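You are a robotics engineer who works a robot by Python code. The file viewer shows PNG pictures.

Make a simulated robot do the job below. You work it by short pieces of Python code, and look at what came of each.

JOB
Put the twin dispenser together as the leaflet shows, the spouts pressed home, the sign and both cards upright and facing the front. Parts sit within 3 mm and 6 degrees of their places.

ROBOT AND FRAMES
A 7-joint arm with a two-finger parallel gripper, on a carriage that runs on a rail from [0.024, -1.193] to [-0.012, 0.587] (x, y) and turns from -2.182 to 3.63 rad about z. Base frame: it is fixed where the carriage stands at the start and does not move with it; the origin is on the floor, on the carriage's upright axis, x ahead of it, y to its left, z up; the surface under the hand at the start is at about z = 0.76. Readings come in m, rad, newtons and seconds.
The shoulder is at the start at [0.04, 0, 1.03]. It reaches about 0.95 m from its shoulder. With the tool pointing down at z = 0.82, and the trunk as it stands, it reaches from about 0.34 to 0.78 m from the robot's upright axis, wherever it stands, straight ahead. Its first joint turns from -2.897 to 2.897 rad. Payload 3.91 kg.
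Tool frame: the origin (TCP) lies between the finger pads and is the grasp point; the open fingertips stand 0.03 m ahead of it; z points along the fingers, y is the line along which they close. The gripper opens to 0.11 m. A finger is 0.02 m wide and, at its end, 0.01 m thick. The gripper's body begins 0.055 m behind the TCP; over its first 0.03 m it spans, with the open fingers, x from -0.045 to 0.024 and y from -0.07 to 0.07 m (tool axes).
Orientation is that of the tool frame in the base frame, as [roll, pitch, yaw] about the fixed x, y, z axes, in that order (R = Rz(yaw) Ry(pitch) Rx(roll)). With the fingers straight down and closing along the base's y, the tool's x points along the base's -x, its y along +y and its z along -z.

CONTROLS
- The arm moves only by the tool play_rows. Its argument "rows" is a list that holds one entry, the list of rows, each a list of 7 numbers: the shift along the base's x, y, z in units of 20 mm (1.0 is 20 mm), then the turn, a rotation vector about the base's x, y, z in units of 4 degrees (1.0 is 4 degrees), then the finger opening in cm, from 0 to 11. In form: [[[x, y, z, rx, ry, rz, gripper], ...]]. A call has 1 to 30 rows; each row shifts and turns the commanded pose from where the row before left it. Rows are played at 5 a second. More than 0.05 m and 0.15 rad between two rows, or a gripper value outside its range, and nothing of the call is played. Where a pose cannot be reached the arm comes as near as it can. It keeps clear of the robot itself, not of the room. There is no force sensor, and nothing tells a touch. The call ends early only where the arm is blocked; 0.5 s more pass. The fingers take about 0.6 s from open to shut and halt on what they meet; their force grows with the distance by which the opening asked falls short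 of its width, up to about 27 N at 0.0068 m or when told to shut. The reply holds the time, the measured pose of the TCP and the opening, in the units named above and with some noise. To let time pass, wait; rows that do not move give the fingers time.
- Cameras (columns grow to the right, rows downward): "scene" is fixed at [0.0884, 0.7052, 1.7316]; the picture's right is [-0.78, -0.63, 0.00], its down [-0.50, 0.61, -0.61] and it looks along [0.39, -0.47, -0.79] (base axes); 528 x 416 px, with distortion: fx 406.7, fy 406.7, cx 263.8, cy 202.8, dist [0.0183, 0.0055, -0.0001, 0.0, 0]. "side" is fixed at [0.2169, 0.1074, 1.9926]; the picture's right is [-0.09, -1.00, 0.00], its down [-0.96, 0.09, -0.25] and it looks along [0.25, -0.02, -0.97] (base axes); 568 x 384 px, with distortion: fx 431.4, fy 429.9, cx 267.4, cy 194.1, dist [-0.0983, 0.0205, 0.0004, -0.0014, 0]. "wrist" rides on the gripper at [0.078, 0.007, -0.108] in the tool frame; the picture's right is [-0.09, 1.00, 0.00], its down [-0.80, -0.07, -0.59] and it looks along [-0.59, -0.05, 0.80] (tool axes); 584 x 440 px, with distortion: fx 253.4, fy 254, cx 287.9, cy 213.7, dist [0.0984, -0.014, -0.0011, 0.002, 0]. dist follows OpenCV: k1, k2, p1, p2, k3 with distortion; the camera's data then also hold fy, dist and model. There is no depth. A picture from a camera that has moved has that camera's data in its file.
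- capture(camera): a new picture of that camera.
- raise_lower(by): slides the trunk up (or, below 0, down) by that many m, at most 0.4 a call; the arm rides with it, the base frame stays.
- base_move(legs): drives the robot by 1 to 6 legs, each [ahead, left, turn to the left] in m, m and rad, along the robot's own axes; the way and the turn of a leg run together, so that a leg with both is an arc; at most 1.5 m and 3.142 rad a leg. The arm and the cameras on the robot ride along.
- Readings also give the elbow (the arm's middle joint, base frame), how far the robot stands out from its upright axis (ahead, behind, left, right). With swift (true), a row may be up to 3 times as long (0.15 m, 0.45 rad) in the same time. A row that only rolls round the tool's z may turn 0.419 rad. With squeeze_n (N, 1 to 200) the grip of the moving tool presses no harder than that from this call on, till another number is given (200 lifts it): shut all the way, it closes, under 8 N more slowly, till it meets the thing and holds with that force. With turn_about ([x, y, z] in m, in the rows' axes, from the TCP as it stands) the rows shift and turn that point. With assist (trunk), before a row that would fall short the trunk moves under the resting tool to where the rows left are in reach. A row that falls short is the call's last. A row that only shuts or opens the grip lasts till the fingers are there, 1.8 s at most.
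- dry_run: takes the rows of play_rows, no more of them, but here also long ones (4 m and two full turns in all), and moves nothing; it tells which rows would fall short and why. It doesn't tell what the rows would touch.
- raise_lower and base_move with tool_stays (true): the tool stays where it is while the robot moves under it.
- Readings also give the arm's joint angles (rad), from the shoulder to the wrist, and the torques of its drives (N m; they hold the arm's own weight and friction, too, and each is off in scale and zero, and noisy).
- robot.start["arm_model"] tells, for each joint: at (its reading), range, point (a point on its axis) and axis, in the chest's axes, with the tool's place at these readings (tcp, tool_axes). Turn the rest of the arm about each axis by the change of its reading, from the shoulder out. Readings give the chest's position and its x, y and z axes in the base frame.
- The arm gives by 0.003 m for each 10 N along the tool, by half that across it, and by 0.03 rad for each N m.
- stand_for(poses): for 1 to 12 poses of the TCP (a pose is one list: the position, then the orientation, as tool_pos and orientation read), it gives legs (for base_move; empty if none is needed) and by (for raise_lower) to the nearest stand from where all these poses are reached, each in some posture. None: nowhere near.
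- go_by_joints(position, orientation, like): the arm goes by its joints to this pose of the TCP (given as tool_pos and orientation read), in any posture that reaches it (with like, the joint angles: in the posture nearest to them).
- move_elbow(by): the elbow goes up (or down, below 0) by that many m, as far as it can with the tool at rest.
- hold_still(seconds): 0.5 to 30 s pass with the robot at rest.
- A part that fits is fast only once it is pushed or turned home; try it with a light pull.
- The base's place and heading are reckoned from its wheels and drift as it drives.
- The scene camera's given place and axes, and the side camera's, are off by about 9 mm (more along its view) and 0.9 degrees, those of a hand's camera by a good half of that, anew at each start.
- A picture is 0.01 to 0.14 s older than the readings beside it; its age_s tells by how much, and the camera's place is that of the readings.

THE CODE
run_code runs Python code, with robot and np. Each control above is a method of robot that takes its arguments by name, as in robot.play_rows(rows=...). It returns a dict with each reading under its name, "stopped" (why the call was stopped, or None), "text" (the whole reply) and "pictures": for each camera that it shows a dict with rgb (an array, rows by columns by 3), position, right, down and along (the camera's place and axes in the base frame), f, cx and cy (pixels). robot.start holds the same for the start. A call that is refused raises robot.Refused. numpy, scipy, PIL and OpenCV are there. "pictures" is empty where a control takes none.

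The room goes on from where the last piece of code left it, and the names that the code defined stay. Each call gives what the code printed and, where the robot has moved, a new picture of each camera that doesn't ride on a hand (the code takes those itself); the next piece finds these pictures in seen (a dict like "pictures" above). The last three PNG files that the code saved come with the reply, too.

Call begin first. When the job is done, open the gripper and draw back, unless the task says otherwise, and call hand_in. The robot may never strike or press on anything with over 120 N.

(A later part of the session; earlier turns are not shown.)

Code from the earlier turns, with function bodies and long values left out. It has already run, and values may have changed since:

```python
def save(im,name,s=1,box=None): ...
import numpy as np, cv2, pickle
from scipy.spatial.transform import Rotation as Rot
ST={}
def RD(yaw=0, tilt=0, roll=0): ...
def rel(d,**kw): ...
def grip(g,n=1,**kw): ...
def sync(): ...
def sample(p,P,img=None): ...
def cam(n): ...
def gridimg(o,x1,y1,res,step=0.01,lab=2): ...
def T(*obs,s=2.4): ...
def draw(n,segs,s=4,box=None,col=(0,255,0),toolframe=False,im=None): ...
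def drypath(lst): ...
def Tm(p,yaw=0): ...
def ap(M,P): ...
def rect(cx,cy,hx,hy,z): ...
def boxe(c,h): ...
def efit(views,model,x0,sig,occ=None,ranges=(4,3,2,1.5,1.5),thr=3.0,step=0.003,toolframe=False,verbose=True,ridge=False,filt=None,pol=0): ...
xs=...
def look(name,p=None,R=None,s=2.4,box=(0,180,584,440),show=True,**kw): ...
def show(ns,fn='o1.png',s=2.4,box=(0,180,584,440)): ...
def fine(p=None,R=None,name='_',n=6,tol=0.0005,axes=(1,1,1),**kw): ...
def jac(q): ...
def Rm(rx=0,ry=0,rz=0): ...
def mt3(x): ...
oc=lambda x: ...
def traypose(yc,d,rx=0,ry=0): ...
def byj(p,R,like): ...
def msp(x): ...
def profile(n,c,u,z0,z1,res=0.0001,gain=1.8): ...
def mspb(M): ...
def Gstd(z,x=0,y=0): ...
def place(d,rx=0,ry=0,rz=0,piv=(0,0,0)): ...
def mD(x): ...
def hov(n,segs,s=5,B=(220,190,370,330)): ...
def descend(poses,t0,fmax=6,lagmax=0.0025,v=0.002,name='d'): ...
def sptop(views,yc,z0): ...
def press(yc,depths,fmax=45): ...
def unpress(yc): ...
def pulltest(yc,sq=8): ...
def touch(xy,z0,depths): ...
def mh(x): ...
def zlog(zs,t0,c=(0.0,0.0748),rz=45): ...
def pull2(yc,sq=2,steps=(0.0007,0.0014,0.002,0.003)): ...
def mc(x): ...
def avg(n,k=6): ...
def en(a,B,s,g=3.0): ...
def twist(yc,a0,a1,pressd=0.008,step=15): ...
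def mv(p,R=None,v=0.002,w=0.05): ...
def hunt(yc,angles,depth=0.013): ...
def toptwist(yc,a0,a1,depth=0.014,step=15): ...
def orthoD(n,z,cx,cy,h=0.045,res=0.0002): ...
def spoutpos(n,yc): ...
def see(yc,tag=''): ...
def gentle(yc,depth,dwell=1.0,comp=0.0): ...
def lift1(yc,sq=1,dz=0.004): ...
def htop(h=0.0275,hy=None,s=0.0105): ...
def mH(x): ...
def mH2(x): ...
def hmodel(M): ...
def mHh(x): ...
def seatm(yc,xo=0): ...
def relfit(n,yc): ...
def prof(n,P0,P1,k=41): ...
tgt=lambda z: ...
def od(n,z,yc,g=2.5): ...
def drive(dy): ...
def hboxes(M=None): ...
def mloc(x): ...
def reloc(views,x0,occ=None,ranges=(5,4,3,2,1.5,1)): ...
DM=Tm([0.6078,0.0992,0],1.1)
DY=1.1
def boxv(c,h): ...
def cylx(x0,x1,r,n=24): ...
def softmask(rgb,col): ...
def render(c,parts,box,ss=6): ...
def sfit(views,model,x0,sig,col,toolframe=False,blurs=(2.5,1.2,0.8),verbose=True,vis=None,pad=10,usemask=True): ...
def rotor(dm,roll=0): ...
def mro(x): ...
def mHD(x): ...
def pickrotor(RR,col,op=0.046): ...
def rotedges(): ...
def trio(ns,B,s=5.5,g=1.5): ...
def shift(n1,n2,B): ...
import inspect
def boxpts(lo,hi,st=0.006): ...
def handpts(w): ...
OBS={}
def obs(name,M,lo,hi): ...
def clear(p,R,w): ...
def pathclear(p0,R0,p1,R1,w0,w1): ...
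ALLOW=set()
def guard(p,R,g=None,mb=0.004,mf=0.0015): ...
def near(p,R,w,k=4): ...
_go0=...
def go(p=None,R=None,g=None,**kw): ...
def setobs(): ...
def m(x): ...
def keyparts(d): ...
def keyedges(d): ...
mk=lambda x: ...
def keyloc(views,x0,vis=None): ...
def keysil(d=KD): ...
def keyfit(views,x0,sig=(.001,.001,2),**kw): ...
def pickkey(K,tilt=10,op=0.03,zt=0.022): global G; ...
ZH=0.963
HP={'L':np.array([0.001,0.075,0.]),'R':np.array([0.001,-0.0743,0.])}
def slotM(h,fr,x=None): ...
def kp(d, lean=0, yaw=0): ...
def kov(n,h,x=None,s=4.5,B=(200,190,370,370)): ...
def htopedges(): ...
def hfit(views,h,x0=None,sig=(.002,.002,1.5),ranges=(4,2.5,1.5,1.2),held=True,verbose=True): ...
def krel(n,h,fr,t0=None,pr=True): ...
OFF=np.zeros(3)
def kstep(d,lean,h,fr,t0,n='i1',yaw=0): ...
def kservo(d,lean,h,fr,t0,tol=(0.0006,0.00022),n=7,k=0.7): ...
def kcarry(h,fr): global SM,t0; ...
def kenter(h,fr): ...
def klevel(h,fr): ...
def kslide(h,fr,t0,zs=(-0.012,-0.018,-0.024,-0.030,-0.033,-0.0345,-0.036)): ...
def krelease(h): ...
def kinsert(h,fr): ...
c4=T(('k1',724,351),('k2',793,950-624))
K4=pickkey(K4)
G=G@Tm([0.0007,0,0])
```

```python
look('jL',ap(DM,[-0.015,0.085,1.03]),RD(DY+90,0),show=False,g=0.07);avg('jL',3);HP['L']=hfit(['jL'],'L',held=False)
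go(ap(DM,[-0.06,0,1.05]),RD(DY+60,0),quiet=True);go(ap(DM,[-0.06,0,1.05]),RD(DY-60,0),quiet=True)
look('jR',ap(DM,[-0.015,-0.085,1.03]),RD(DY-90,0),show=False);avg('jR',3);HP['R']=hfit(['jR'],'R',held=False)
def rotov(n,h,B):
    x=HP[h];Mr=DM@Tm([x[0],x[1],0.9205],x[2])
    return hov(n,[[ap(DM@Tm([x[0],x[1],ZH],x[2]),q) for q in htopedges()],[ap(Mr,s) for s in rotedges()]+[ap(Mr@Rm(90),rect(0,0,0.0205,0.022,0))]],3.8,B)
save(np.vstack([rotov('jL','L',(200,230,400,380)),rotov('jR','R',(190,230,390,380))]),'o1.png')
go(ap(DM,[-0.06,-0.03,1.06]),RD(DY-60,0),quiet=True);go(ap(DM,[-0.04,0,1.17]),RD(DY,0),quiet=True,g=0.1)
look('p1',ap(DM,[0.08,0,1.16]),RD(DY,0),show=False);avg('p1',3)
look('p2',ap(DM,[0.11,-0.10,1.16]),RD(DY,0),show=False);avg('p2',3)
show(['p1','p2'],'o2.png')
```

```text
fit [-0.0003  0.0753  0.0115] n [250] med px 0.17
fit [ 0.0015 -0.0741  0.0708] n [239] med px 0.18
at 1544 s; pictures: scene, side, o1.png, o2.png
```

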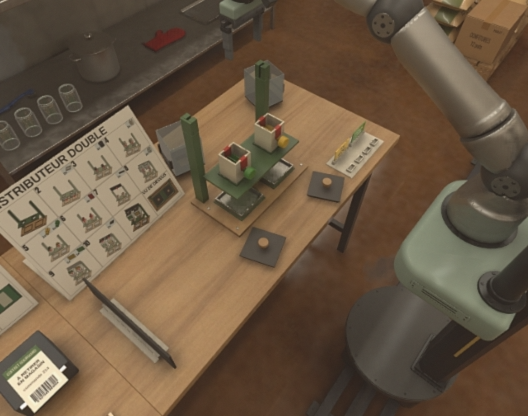

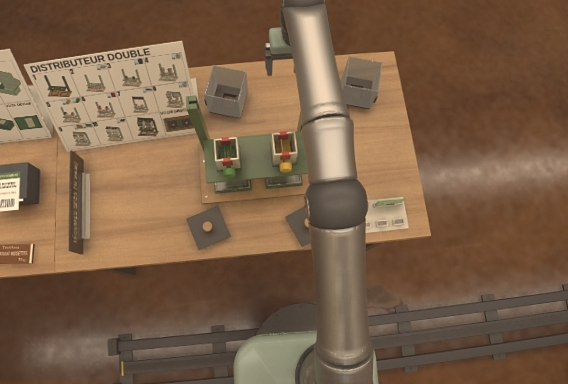

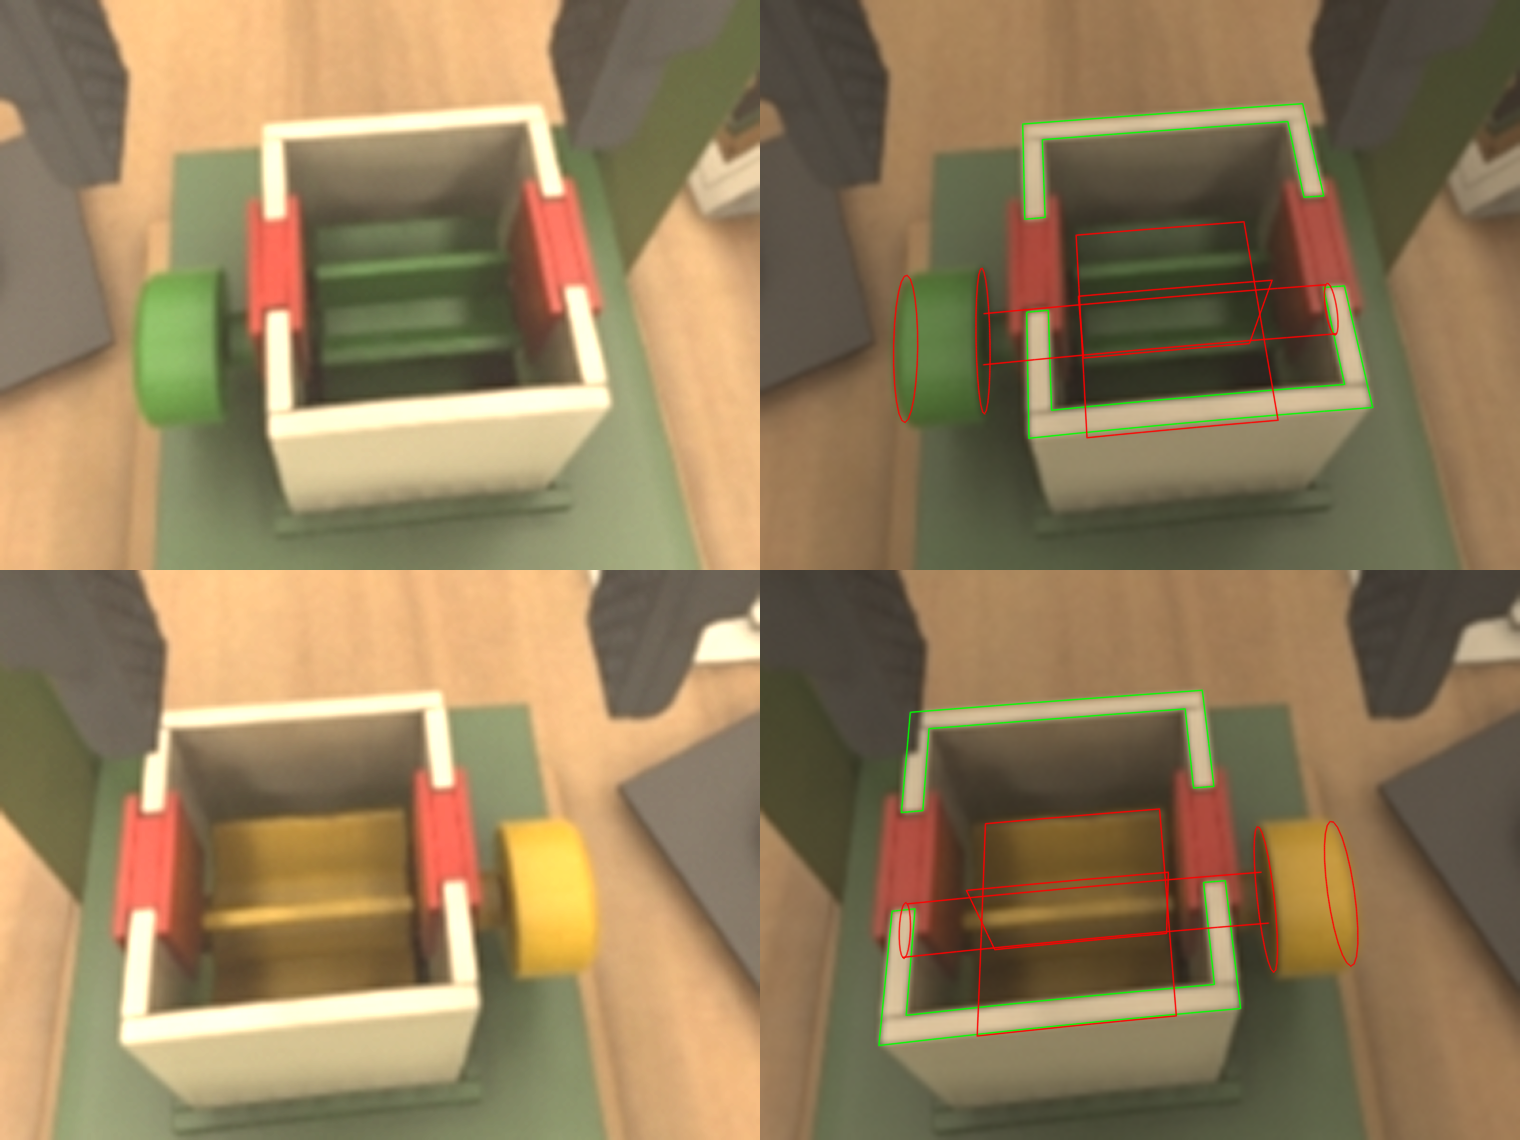

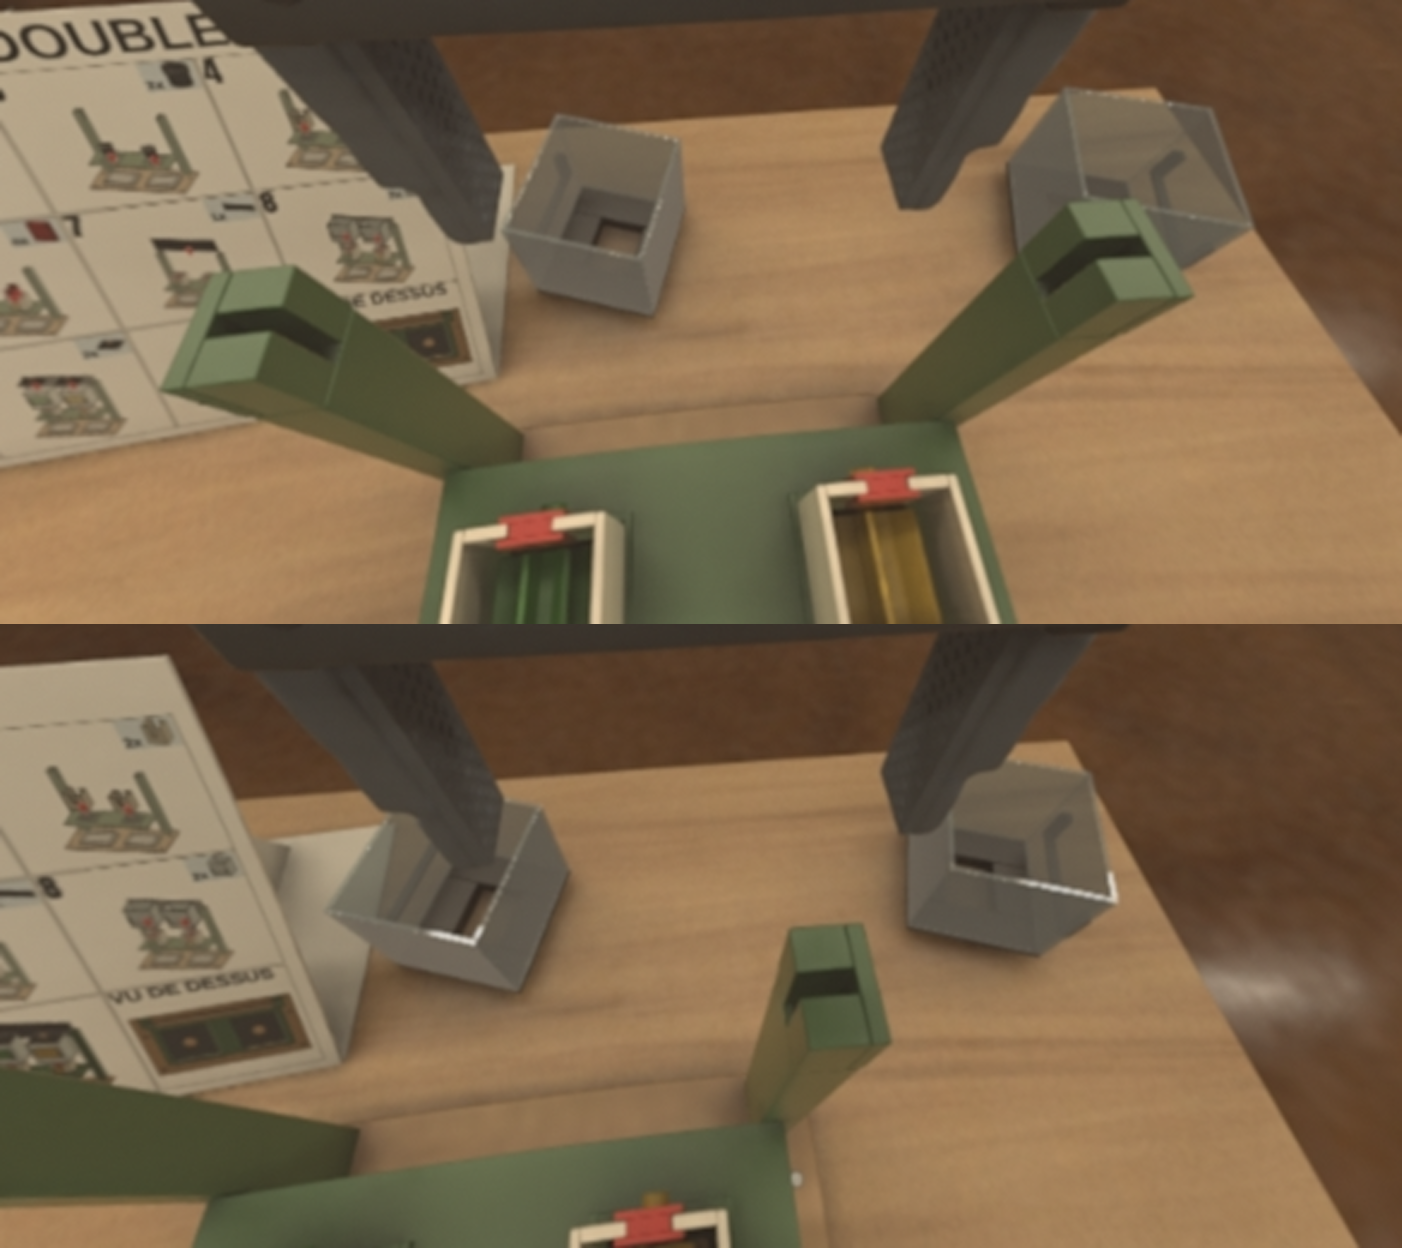

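```python
look('p3',ap(DM,[0.11,0.10,1.16]),RD(DY,0),show=False);avg('p3',3)
look('p4',ap(DM,[0.08,0.10,1.15]),RD(DY+90,10),show=False);avg('p4',3)
show(['p3','p4'],'o2.png')
Di=np.linalg.inv(DM)
for o in [(('p1',1070,203),('p2',790,927-624)),(('p1',1138,199),('p2',862,923-624)),(('p1',1192,295),('p2',890,1043-624)),(('p1',1114,301),('p2',808,1049-624)),(('p1',1083,237),('p2',797,974-624)),(('p1',1093,259),('p2',802,998-624)),(('p1',1137,234),('p2',854,968-624)),(('p1',1050,297),('p2',787,1017-624))]:
    print('   D',ap(Di,T(*o)).round(4))
```

```text
pos [0.7146 0.1822 1.1576] err mm [ -1.3 -19.1  -2.4] deg [ 0.1 -0.1 -0.1] w 0.1002 q [-0.32  1.14 -0.01  0.21  0.01  1.78  0.29] stop None
clock: 1545.9
tool_pos: [0.7146, 0.1822, 1.1576]
orientation: [3.14, 0.001, -3.124]
grip_width: 0.1002
joint angles: [-0.321, 1.145, -0.007, 0.213, 0.009, 1.782, 0.288]
joint torques: [0.21, -27.38, 0.0, -7.06, 0.11, 0.03, 0.0]
elbow: [0.3851, 0.0773, 1.2486]
out of reach, approached as far as the arm can: row 7 (row 7: the arm is stretched; short by 0.02 m and 0.0 rad)
joints allow a turn about the tool's z of: [2.618, -3.316]
trunk travel left (down, up): [-0.573, 0.017]
robot x, y, heading: [0.0025, -0.026, -0.013]
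stands out: [0.759, 0.209, 0.831, 1.376]
chest position: [0.0015, -0.03, 1.1275]
chest axes: [[0.9999, -0.0146, -0.0002], [0.0146, 0.9999, -0.0001], [0.0002, 0.0001, 1.0]]
Traceback (most recent call last):
  File "code134", line 1, in <module>
    look('p3',ap(DM,[0.11,0.10,1.16]),RD(DY,0),show=False);avg('p3',3)
    ~~~~^^^^^^^^^^^^^^^^^^^^^^^^^^^^^^^^^^^^^^^^^^^^^^^^^^
Halt: move fell short
at 1546 s; pictures: scene, side
```

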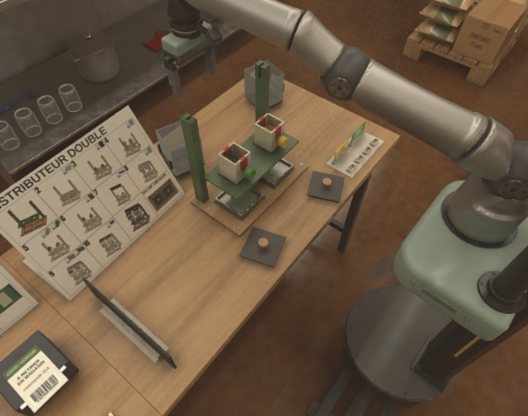

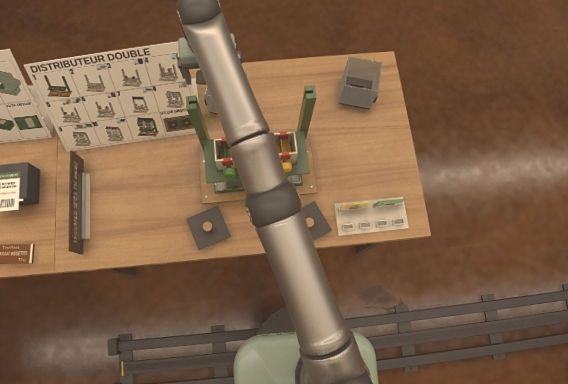

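```python
_go0([0.60,0.15,1.17],RD(DY),check=False)
fine([0.58,0.15,1.17],RD(DY),'_',tol=0.001)
Di=np.linalg.inv(DM)
for o in [(('p1',1070,203),('p2',790,927-624)),(('p1',1138,199),('p2',862,923-624)),(('p1',1192,295),('p2',890,1043-624)),(('p1',1114,301),('p2',808,1049-624)),(('p1',1083,237),('p2',797,974-624)),(('p1',1093,259),('p2',802,998-624)),(('p1',1137,234),('p2',854,968-624)),(('p1',1050,297),('p2',787,1017-624))]:
    print('   D',ap(Di,T(*o)).round(4))
print(robot.stand_for(poses=[[0.54,0.62,0.86,*Rot.from_matrix(RD(0)).as_euler('xyz')],[0.685,0.10,1.2,*Rot.from_matrix(RD(-89)).as_euler('xyz')]])['text'])
```

```text
pos [0.5981 0.1488 1.1713] err mm [-1.9 -1.2  1.3] deg [ 0.1 -0.2 -0.1] w 0.1002 q [-0.33  0.54 -0.    1.3   0.    1.3   0.29] stop None
fine _ [0.5798 0.15   1.1695] off mm [-0.2  0.  -0.5] deg [ 0.12 -0.02 -0.1 ] it 4 w 0.1002
[ 0.7061 -0.0271  1.0814] [(0.2, 0.4), (-0.2, -0.4)]
   D [ 0.0959 -0.1281  1.0814]
[ 0.7063 -0.0498  1.0815] [(0.1, 0.1), (-0.1, -0.1)]
   D [ 0.0956 -0.1508  1.0815]
[ 0.6737 -0.0501  1.0807] [(-0.2, -0.3), (0.2, 0.3)]
   D [ 0.0631 -0.1505  1.0807]
[ 0.6734 -0.0273  1.0792] [(0.1, 0.1), (-0.0, -0.1)]
   D [ 0.0632 -0.1277  1.0792]
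[ 0.6935 -0.0271  1.0799] [(-0.5, -0.7), (0.3, 0.8)]
   D [ 0.0833 -0.1279  1.0799]
[ 0.6869 -0.0278  1.0783] [(-0.2, -0.3), (0.1, 0.3)]
   D [ 0.0767 -0.1285  1.0783]
[ 0.6941 -0.0447  1.0797] [(-0.3, -0.4), (0.2, 0.5)]
   D [ 0.0836 -0.1455  1.0797]
[ 0.687  -0.0272  1.0467] [(0.9, 1.5), (-0.6, -1.7)]
   D [ 0.0768 -0.1279  1.0467]
legs: [[-0.0061, 0.1679, 0.0]]
by: 0.0
at 1552 s; pictures: scene, side
```

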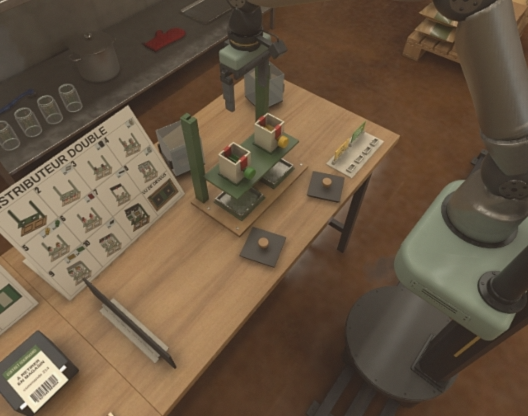

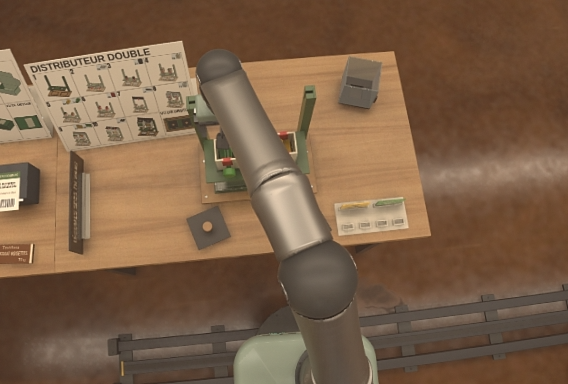

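```python
go([0.50,0.10,1.15],RD(DY),quiet=True)
drive(0.20)
print(ST['cp'],ST['pos'])
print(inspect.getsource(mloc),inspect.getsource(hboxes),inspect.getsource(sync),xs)
look('v1',ap(DM,[-0.04,0.0,1.06]),RD(DY,0),show=False);avg('v1',3)
look('v2',ap(DM,[-0.10,0.09,1.0]),RD(DY-20,15),show=False);avg('v2',3)
look('v3',ap(DM,[-0.10,-0.09,1.0]),RD(DY+20,15),show=False);avg('v3',3)
xv=reloc(['v1','v2','v3'],xs[:4],occ=lambda M:[(M@Tm([0,s*0.075,0.924]),(0.033,0.03,0.039)) for s in(1,-1)]+[(M@Tm([-0.05,s*0.075,0.9205]),(0.012,0.016,0.016)) for s in(1,-1)])
save(draw('v1',mloc(xv),2.4),'o1.png')
```

```text
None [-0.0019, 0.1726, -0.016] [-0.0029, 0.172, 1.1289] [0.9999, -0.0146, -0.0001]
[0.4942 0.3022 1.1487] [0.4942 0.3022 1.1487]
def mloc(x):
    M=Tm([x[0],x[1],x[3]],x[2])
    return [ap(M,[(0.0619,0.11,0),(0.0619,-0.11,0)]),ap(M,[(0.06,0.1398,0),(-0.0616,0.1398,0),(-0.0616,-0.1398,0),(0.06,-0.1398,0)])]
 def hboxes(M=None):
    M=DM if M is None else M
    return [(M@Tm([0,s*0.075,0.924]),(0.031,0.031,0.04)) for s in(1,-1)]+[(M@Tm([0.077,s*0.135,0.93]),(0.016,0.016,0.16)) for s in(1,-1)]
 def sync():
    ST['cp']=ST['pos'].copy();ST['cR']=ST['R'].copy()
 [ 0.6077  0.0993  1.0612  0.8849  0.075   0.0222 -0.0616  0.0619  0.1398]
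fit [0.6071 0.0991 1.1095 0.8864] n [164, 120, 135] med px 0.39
at 1562 s; pictures: scene, side, o1.png
```

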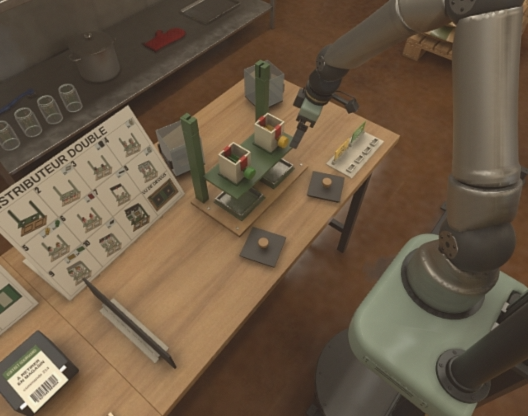

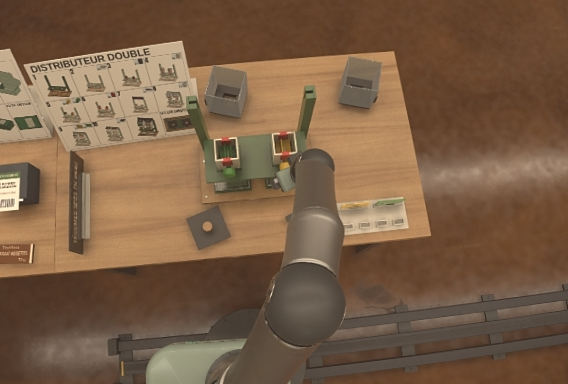

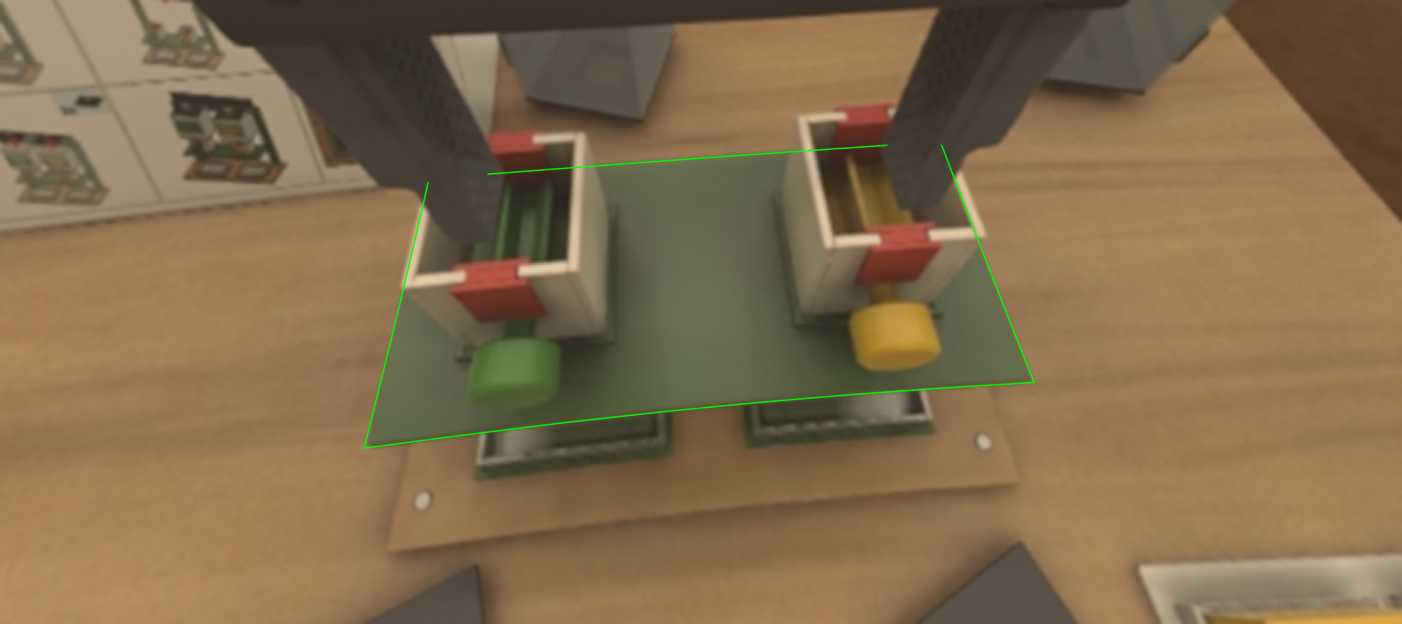

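```python
obs('postL',DM,(0.062,0.126,0.76),(0.098,0.153,1.083));obs('postR',DM,(0.062,-0.153,0.76),(0.098,-0.126,1.083))
go(ap(DM,[-0.06,0,1.14]),RD(DY,0),quiet=True)
for n,d,R in(('p1',(0.08,0,1.14),RD(DY)),('p2',(0.09,-0.13,1.135),RD(DY,10)),('p3',(0.09,0.13,1.135),RD(DY,10)),('p4',(0.08,0.13,1.135),RD(DY+90,10))):
    look(n,ap(DM,d),R,show=False);avg(n,4)
go(ap(DM,[0.0,0,1.15]),RD(DY+30,0),quiet=True);go(ap(DM,[0.0,0,1.15]),RD(DY-45,0),quiet=True)
look('p5',ap(DM,[0.08,-0.13,1.135]),RD(DY-90,10),show=False);avg('p5',4)
def topD(n,z,cx,cy,hx=0.022,hy=0.018,res=0.0001,M=None,g=1.6):
    M=DM if M is None else M
    X,Y=np.meshgrid(np.arange(cx+hx,cx-hx,-res),np.arange(cy+hy,cy-hy,-res),indexing='ij')
    return gridimg(np.clip(sample(cam(n),ap(M,np.stack([X,Y,X*0+z],-1)))*g,0,255).astype(np.uint8),cx+hx,cy+hy,res,step=0.005,lab=2)
save(np.vstack([np.hstack([topD(n,1.080,0.08,0.139) for n in('p1','p3','p4')]),np.hstack([topD(n,1.080,0.08,-0.139) for n in('p1','p2','p5')])]),'o1.png')
```

```text
at 1581 s; pictures: scene, side, o1.png
```

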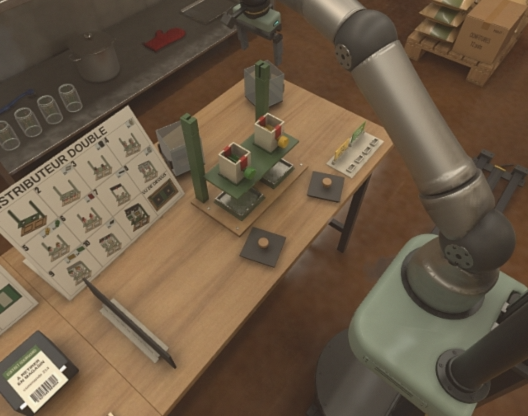

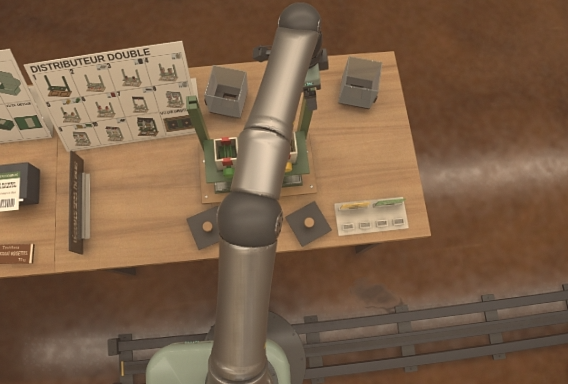

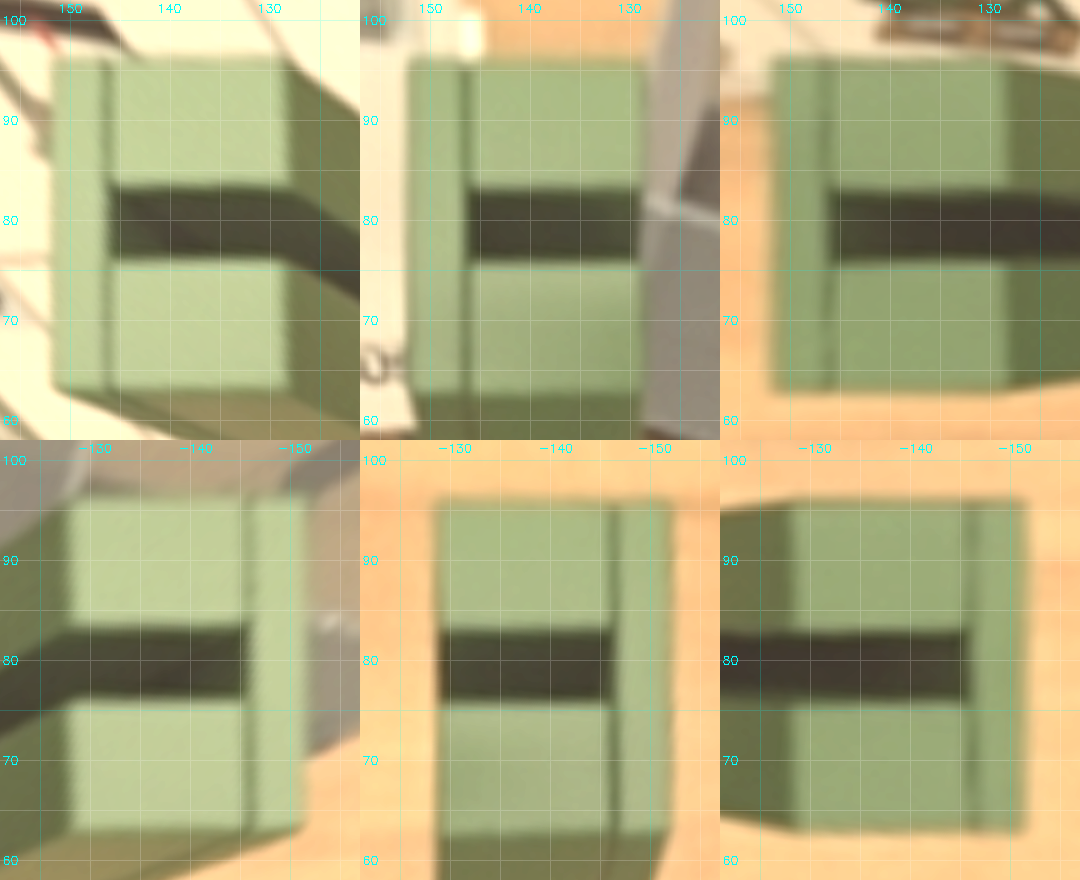

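```python
go(ap(DM,[-0.05,0,1.16]),RD(DY-45,0),quiet=True);go([0.52,0.40,1.10],RD(30,0),quiet=True)
look('s1',[0.54,0.56,0.96],RD(90,10),show=False);avg('s1',3)
look('s2',[0.45,0.58,0.92],RD(80,10),show=False);avg('s2',3)
look('s3',[0.63,0.58,0.92],RD(90,10),show=False);avg('s3',3)
go([0.55,0.58,0.98],RD(45,0),quiet=True)
look('s4',[0.62,0.62,0.93],RD(0,10),show=False);avg('s4',3)
look('s5',[0.44,0.62,0.93],RD(0,0),show=False);avg('s5',3)
show(['s1','s2'],'o1.png');show(['s3','s4'],'o2.png');show(['s5'],'o3.png')
```

```text
at 1599 s; pictures: scene, side, o1.png, o2.png, o3.png
```

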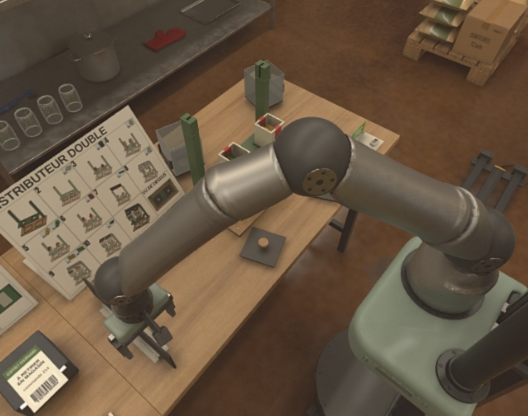

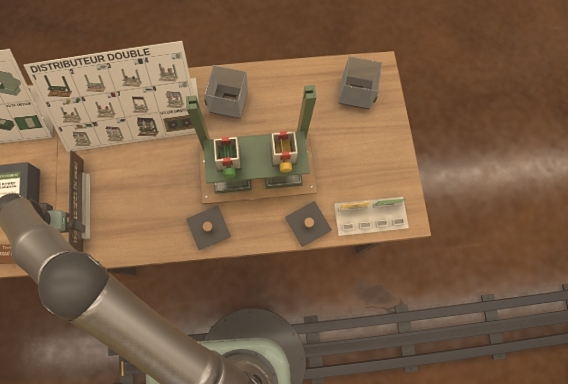

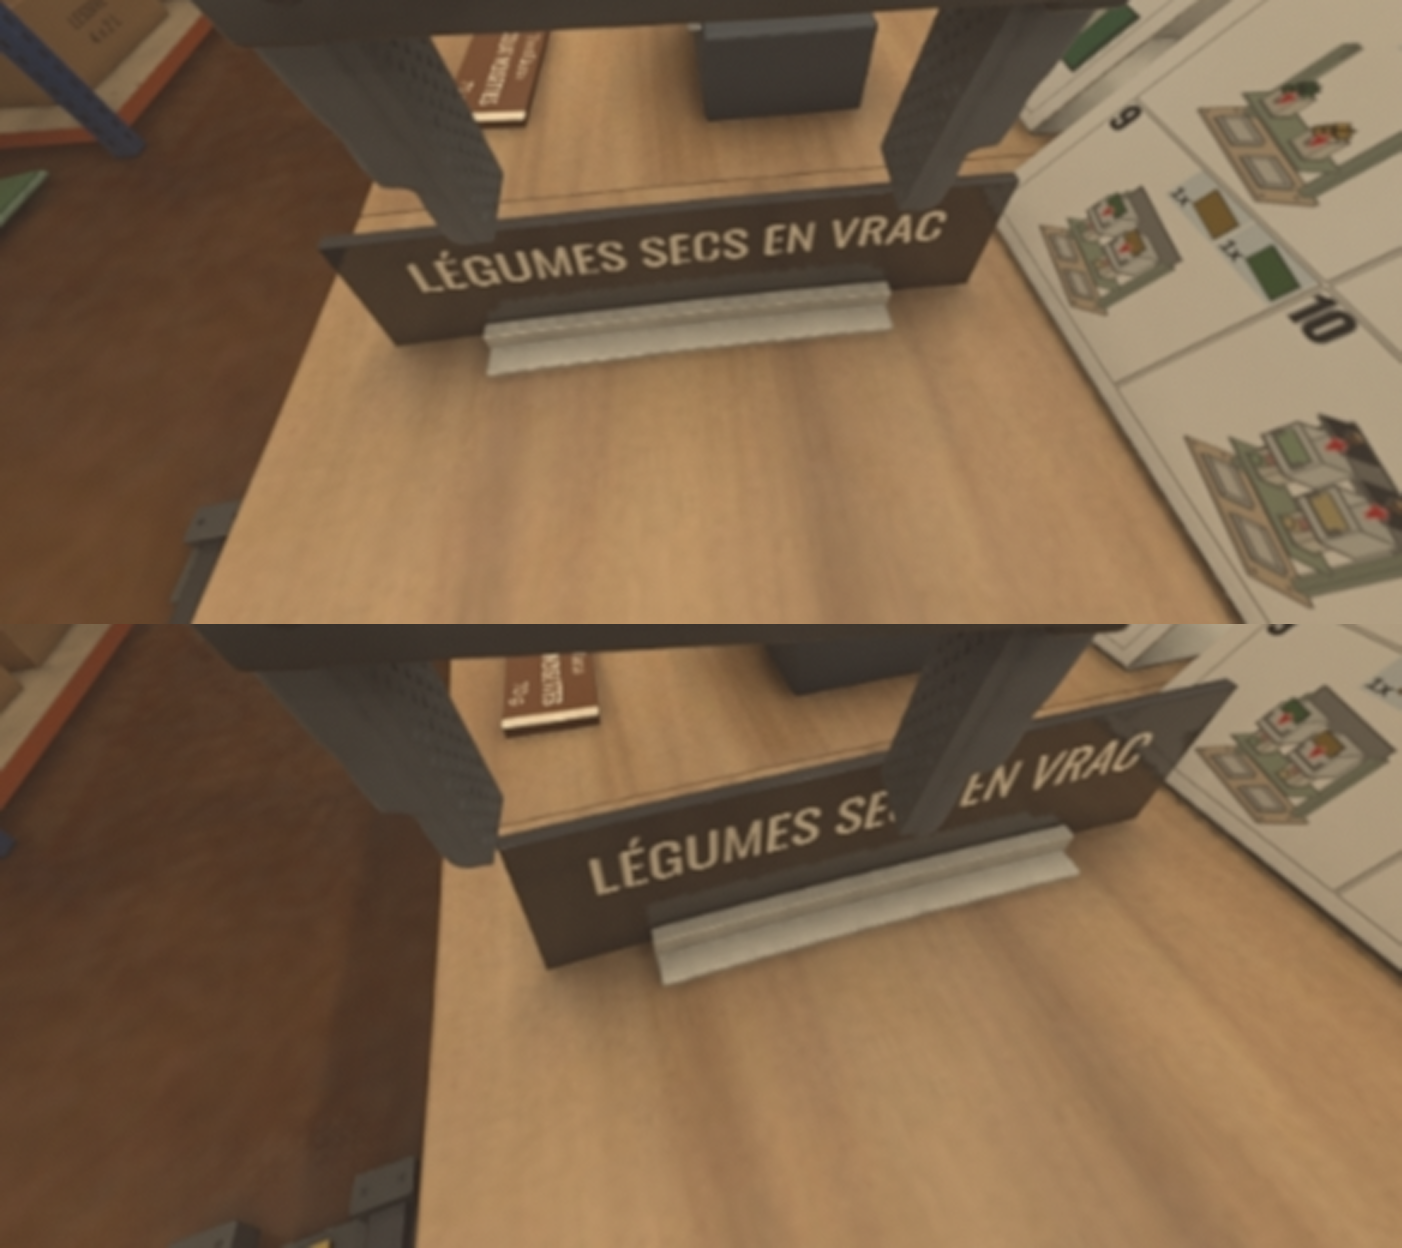

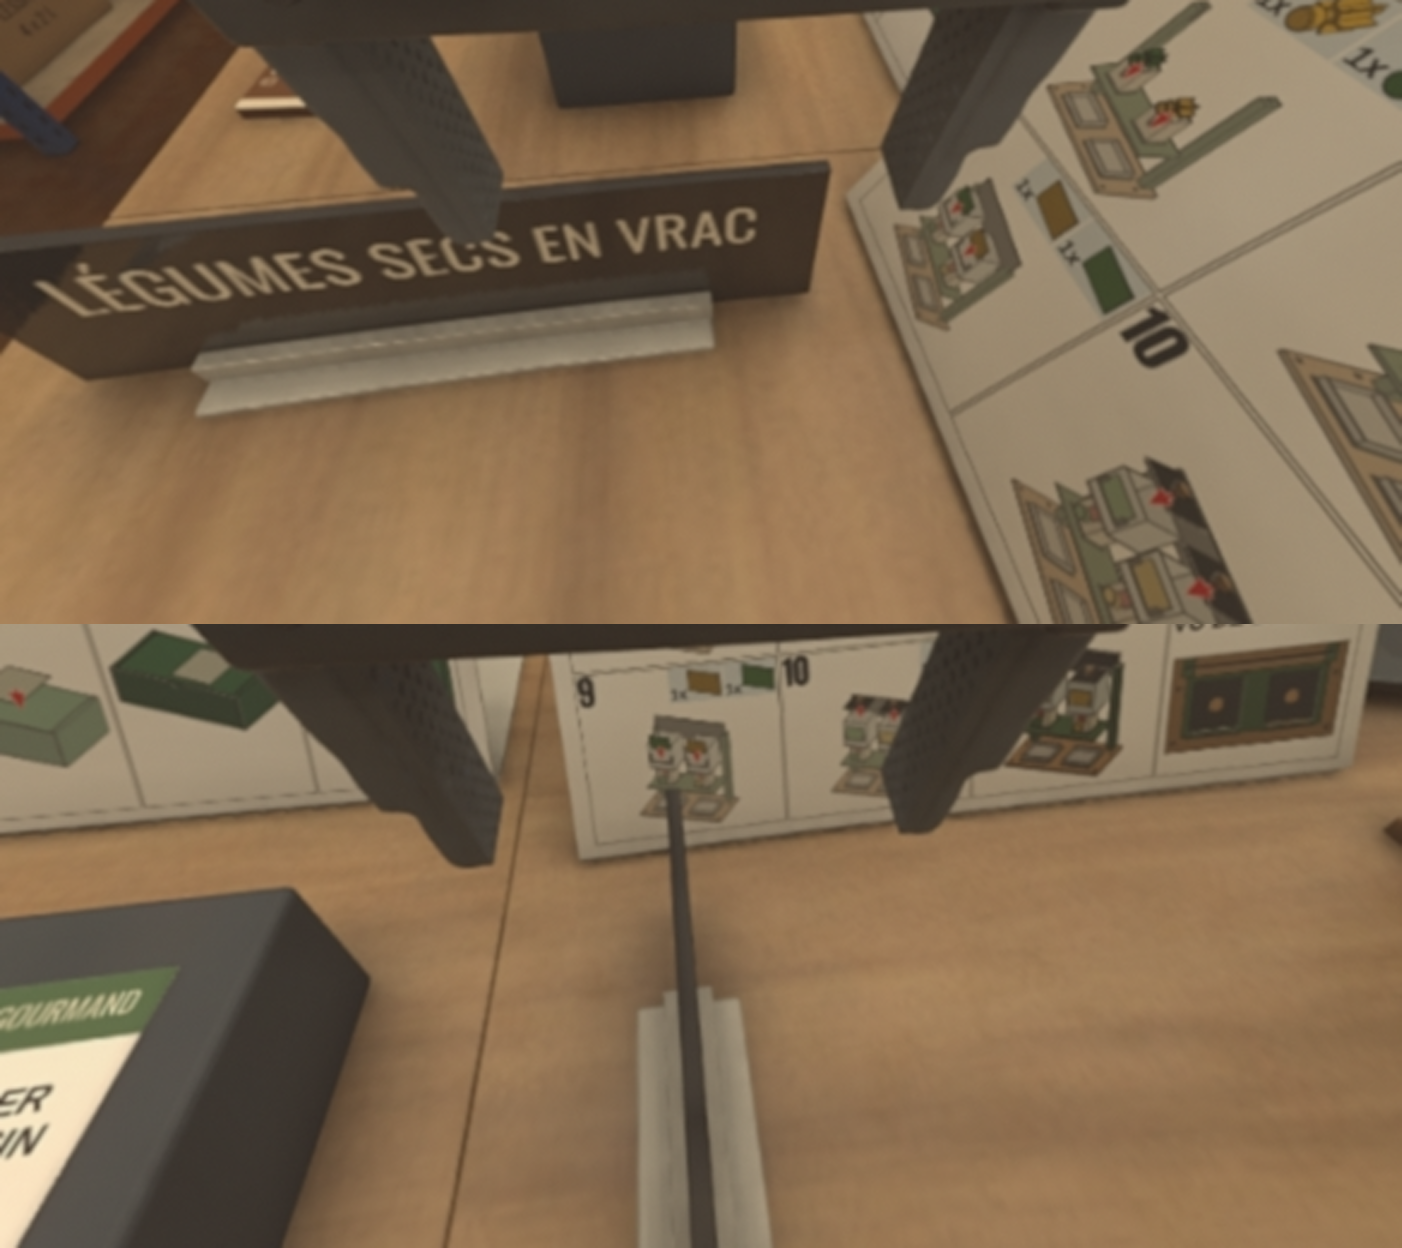

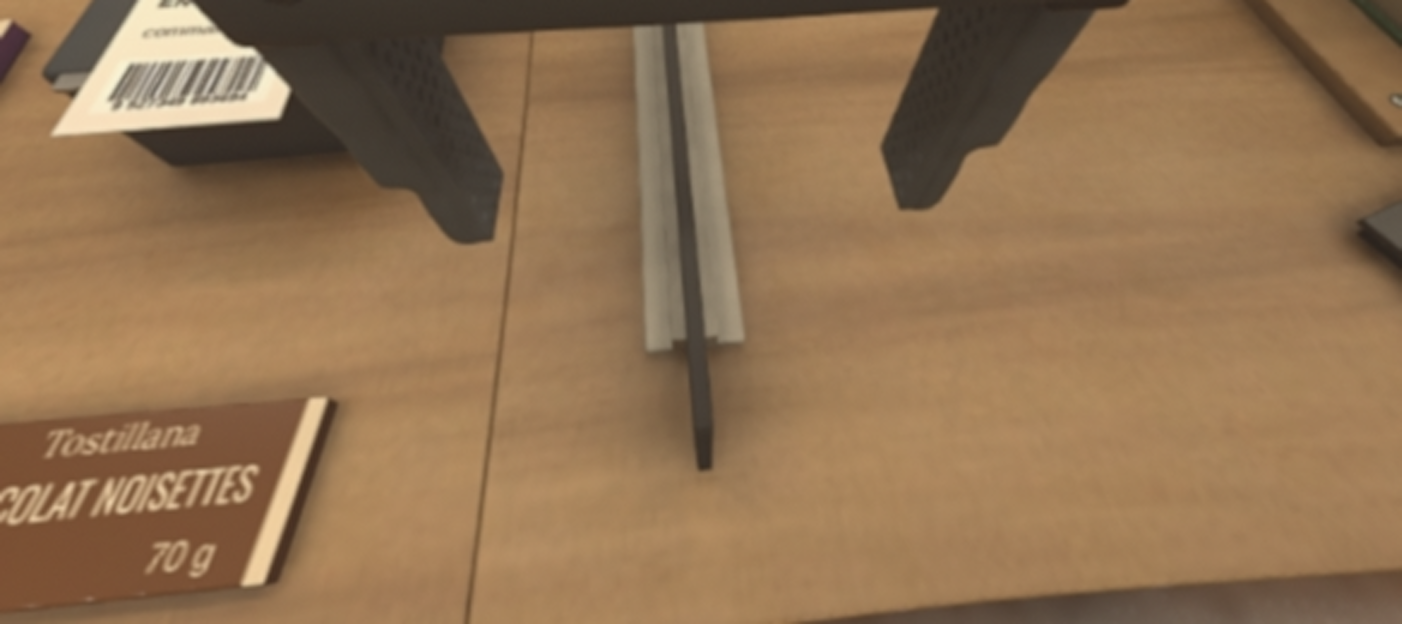

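```python
a=T(('s1',318,249),('s5',713,428),('s2',500,851-624));b=T(('s1',1019,181),('s3',830,169),('s2',1237,687-624),('s4',680,790-624))
c=T(('s1',397,346),('s2',547,969-624),('s3',87,380),('s5',711,469));d=T(('s1',966,283),('s2',1135,819-624),('s3',809,292))
T(('s1',484,333),('s2',653,934-624),('s3',191,367))
def sgM(x): return Tm([x[0],x[1],x[5]],x[2])@Rm(x[7],0,0)
def sgmodel(x): return [ap(sgM(x),s) for s in boxe((0,0,x[6]/2),(x[3]/2,x[4]/2,x[6]/2))]
SG=efit(['s1','s2','s3','s4','s5'],sgmodel,[(a[0]+b[0])/2,(a[1]+b[1])/2+0.003,np.degrees(np.arctan2(b[1]-a[1],b[0]-a[0])),0.29,0.006,c[2],a[2]-c[2],0],[.002,.002,1,.002,.001,.002,.002,1],
  occ=lambda x:[(sgM(x)@Tm([0,0,x[6]/2]),(x[3]/2,x[4]/2,x[6]/2)),(Tm([x[0],x[1],0.77],x[2]),(0.103,0.022,0.016))],ranges=(3,2,1.5,1),step=0.002)
save(np.vstack([draw('s1',sgmodel(SG),3,(100,230,560,360)),draw('s3',sgmodel(SG),3,(0,230,460,360))]),'o1.png')
save(np.hstack([draw('s4',sgmodel(SG),4.5,(240,230,340,440)),draw('s5',sgmodel(SG),4.5,(240,180,340,390))]),'o2.png')
```

```text
[0.3931 0.6179 0.8483] [(0.3, -0.5), (0.6, 0.8), (0.4, 0.1)]
[0.6824 0.6231 0.8494] [(0.5, -0.1), (0.2, -1.0), (-0.3, 0.5), (0.4, 0.5)]
[0.3932 0.6185 0.7642] [(0.5, 0.0), (-0.2, -0.0), (0.2, -0.6), (0.6, 0.5)]
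[0.6836 0.624  0.764 ] [(0.0, -0.2), (0.2, 0.5), (-0.1, -0.4)]
[0.4383 0.6137 0.7766] [(0.2, 0.2), (-0.4, -1.2), (-0.4, 1.1)]
fit [0.5379 0.6237 1.0764 0.2896 0.0057 0.7645 0.0852 0.4198] n [304, 280, 298, 167, 245] med px 0.23
at 1599 s; pictures: o1.png, o2.png
```

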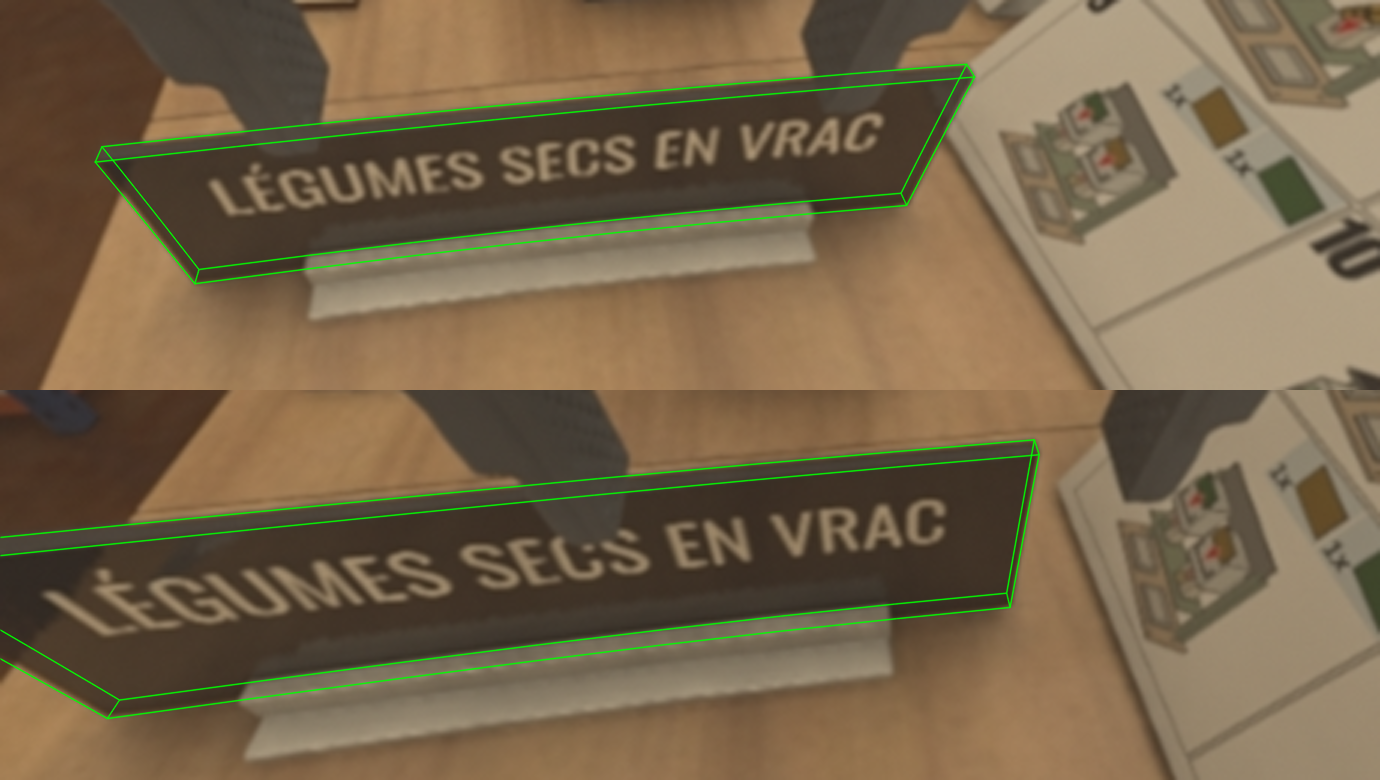

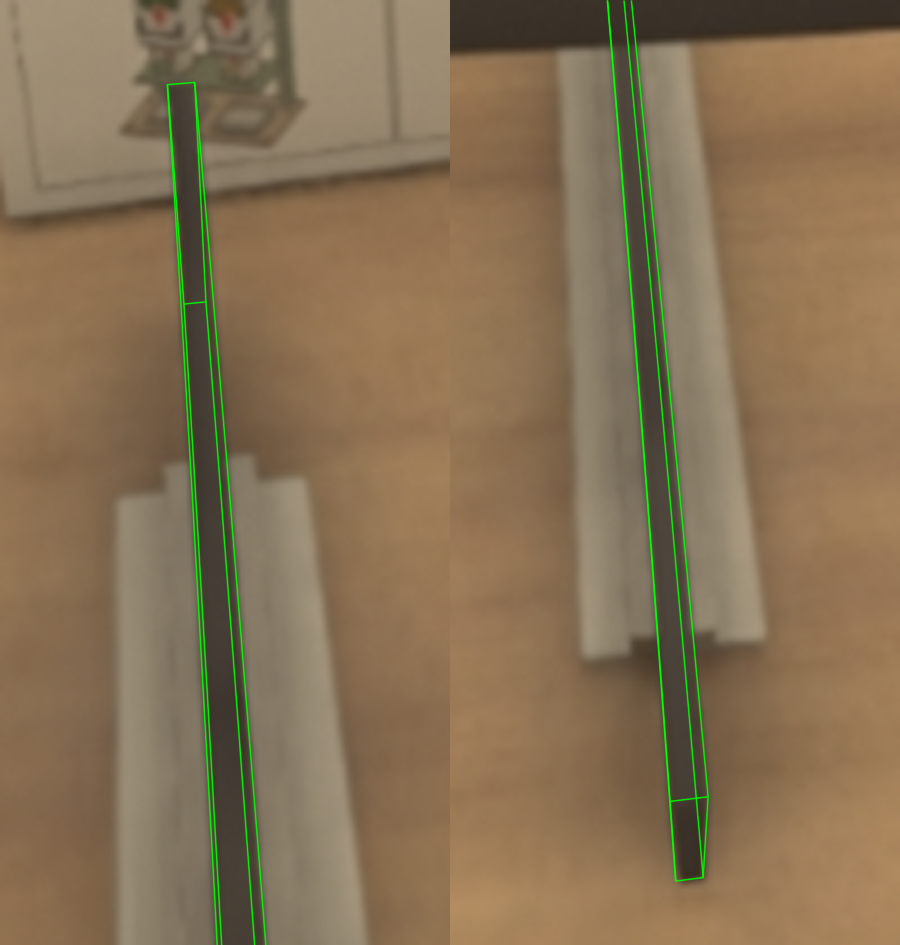

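```python
HELD=[None]
def clear(p,R,w):
    F,B=handpts(w);out={}
    for tag,P in(('f',F),('b',B))+((('h',HELD[0]),) if HELD[0] is not None else ()):
        W=P@R.T+p
        for k,(M,lo,hi) in OBS.items():
            L=(W-M[:3,3])@M[:3,:3];d=np.maximum(lo-L,L-hi)
            out[tag+':'+k]=(np.linalg.norm(np.maximum(d,0),axis=1)+np.minimum(d.max(1),0)).min()
    return out
ALLOW.clear();OBS.pop('sign')
MS=Tm([SG[0],SG[1],0.7645],SG[2]);R=RD(SG[2]);pg=np.array([SG[0],SG[1]-0.0004,0.832])
drypath([(pg+[0,0,0.08],R),(pg,R),([0.50,0.42,1.10],R),([0.50,0.40,1.10],RD(DY-90)),(ap(DM,[-0.03,0,1.165]),RD(DY-90)),(ap(DM,[0.08,0,1.165]),RD(DY-90))])
go(pg+[0,0,0.08],R,g=0.03,quiet=True)
fine(pg+[0,0,0.03],R,'g1',v=0.015,n=2)
fine(pg,R,'g2',v=0.008,n=4,tol=0.0004);avg('g2',4)
save(hov('g2',[sgmodel(SG)],3.3,(230,190,360,440)),'o1.png')
```

```text
[2, 3, 8, 15, 19, 21] every row is in reach
fine g1 [0.5382 0.623  0.8622] off mm [ 0.3 -0.3  0.2] deg [-0.04 -0.19  0.04] it 1 w 0.0302
fine g2 [0.5375 0.6229 0.8314] off mm [-0.4 -0.4 -0.6] deg [0.01 0.25 0.09] it 3 w 0.0302
at 1610 s; pictures: scene, side, o1.png
```

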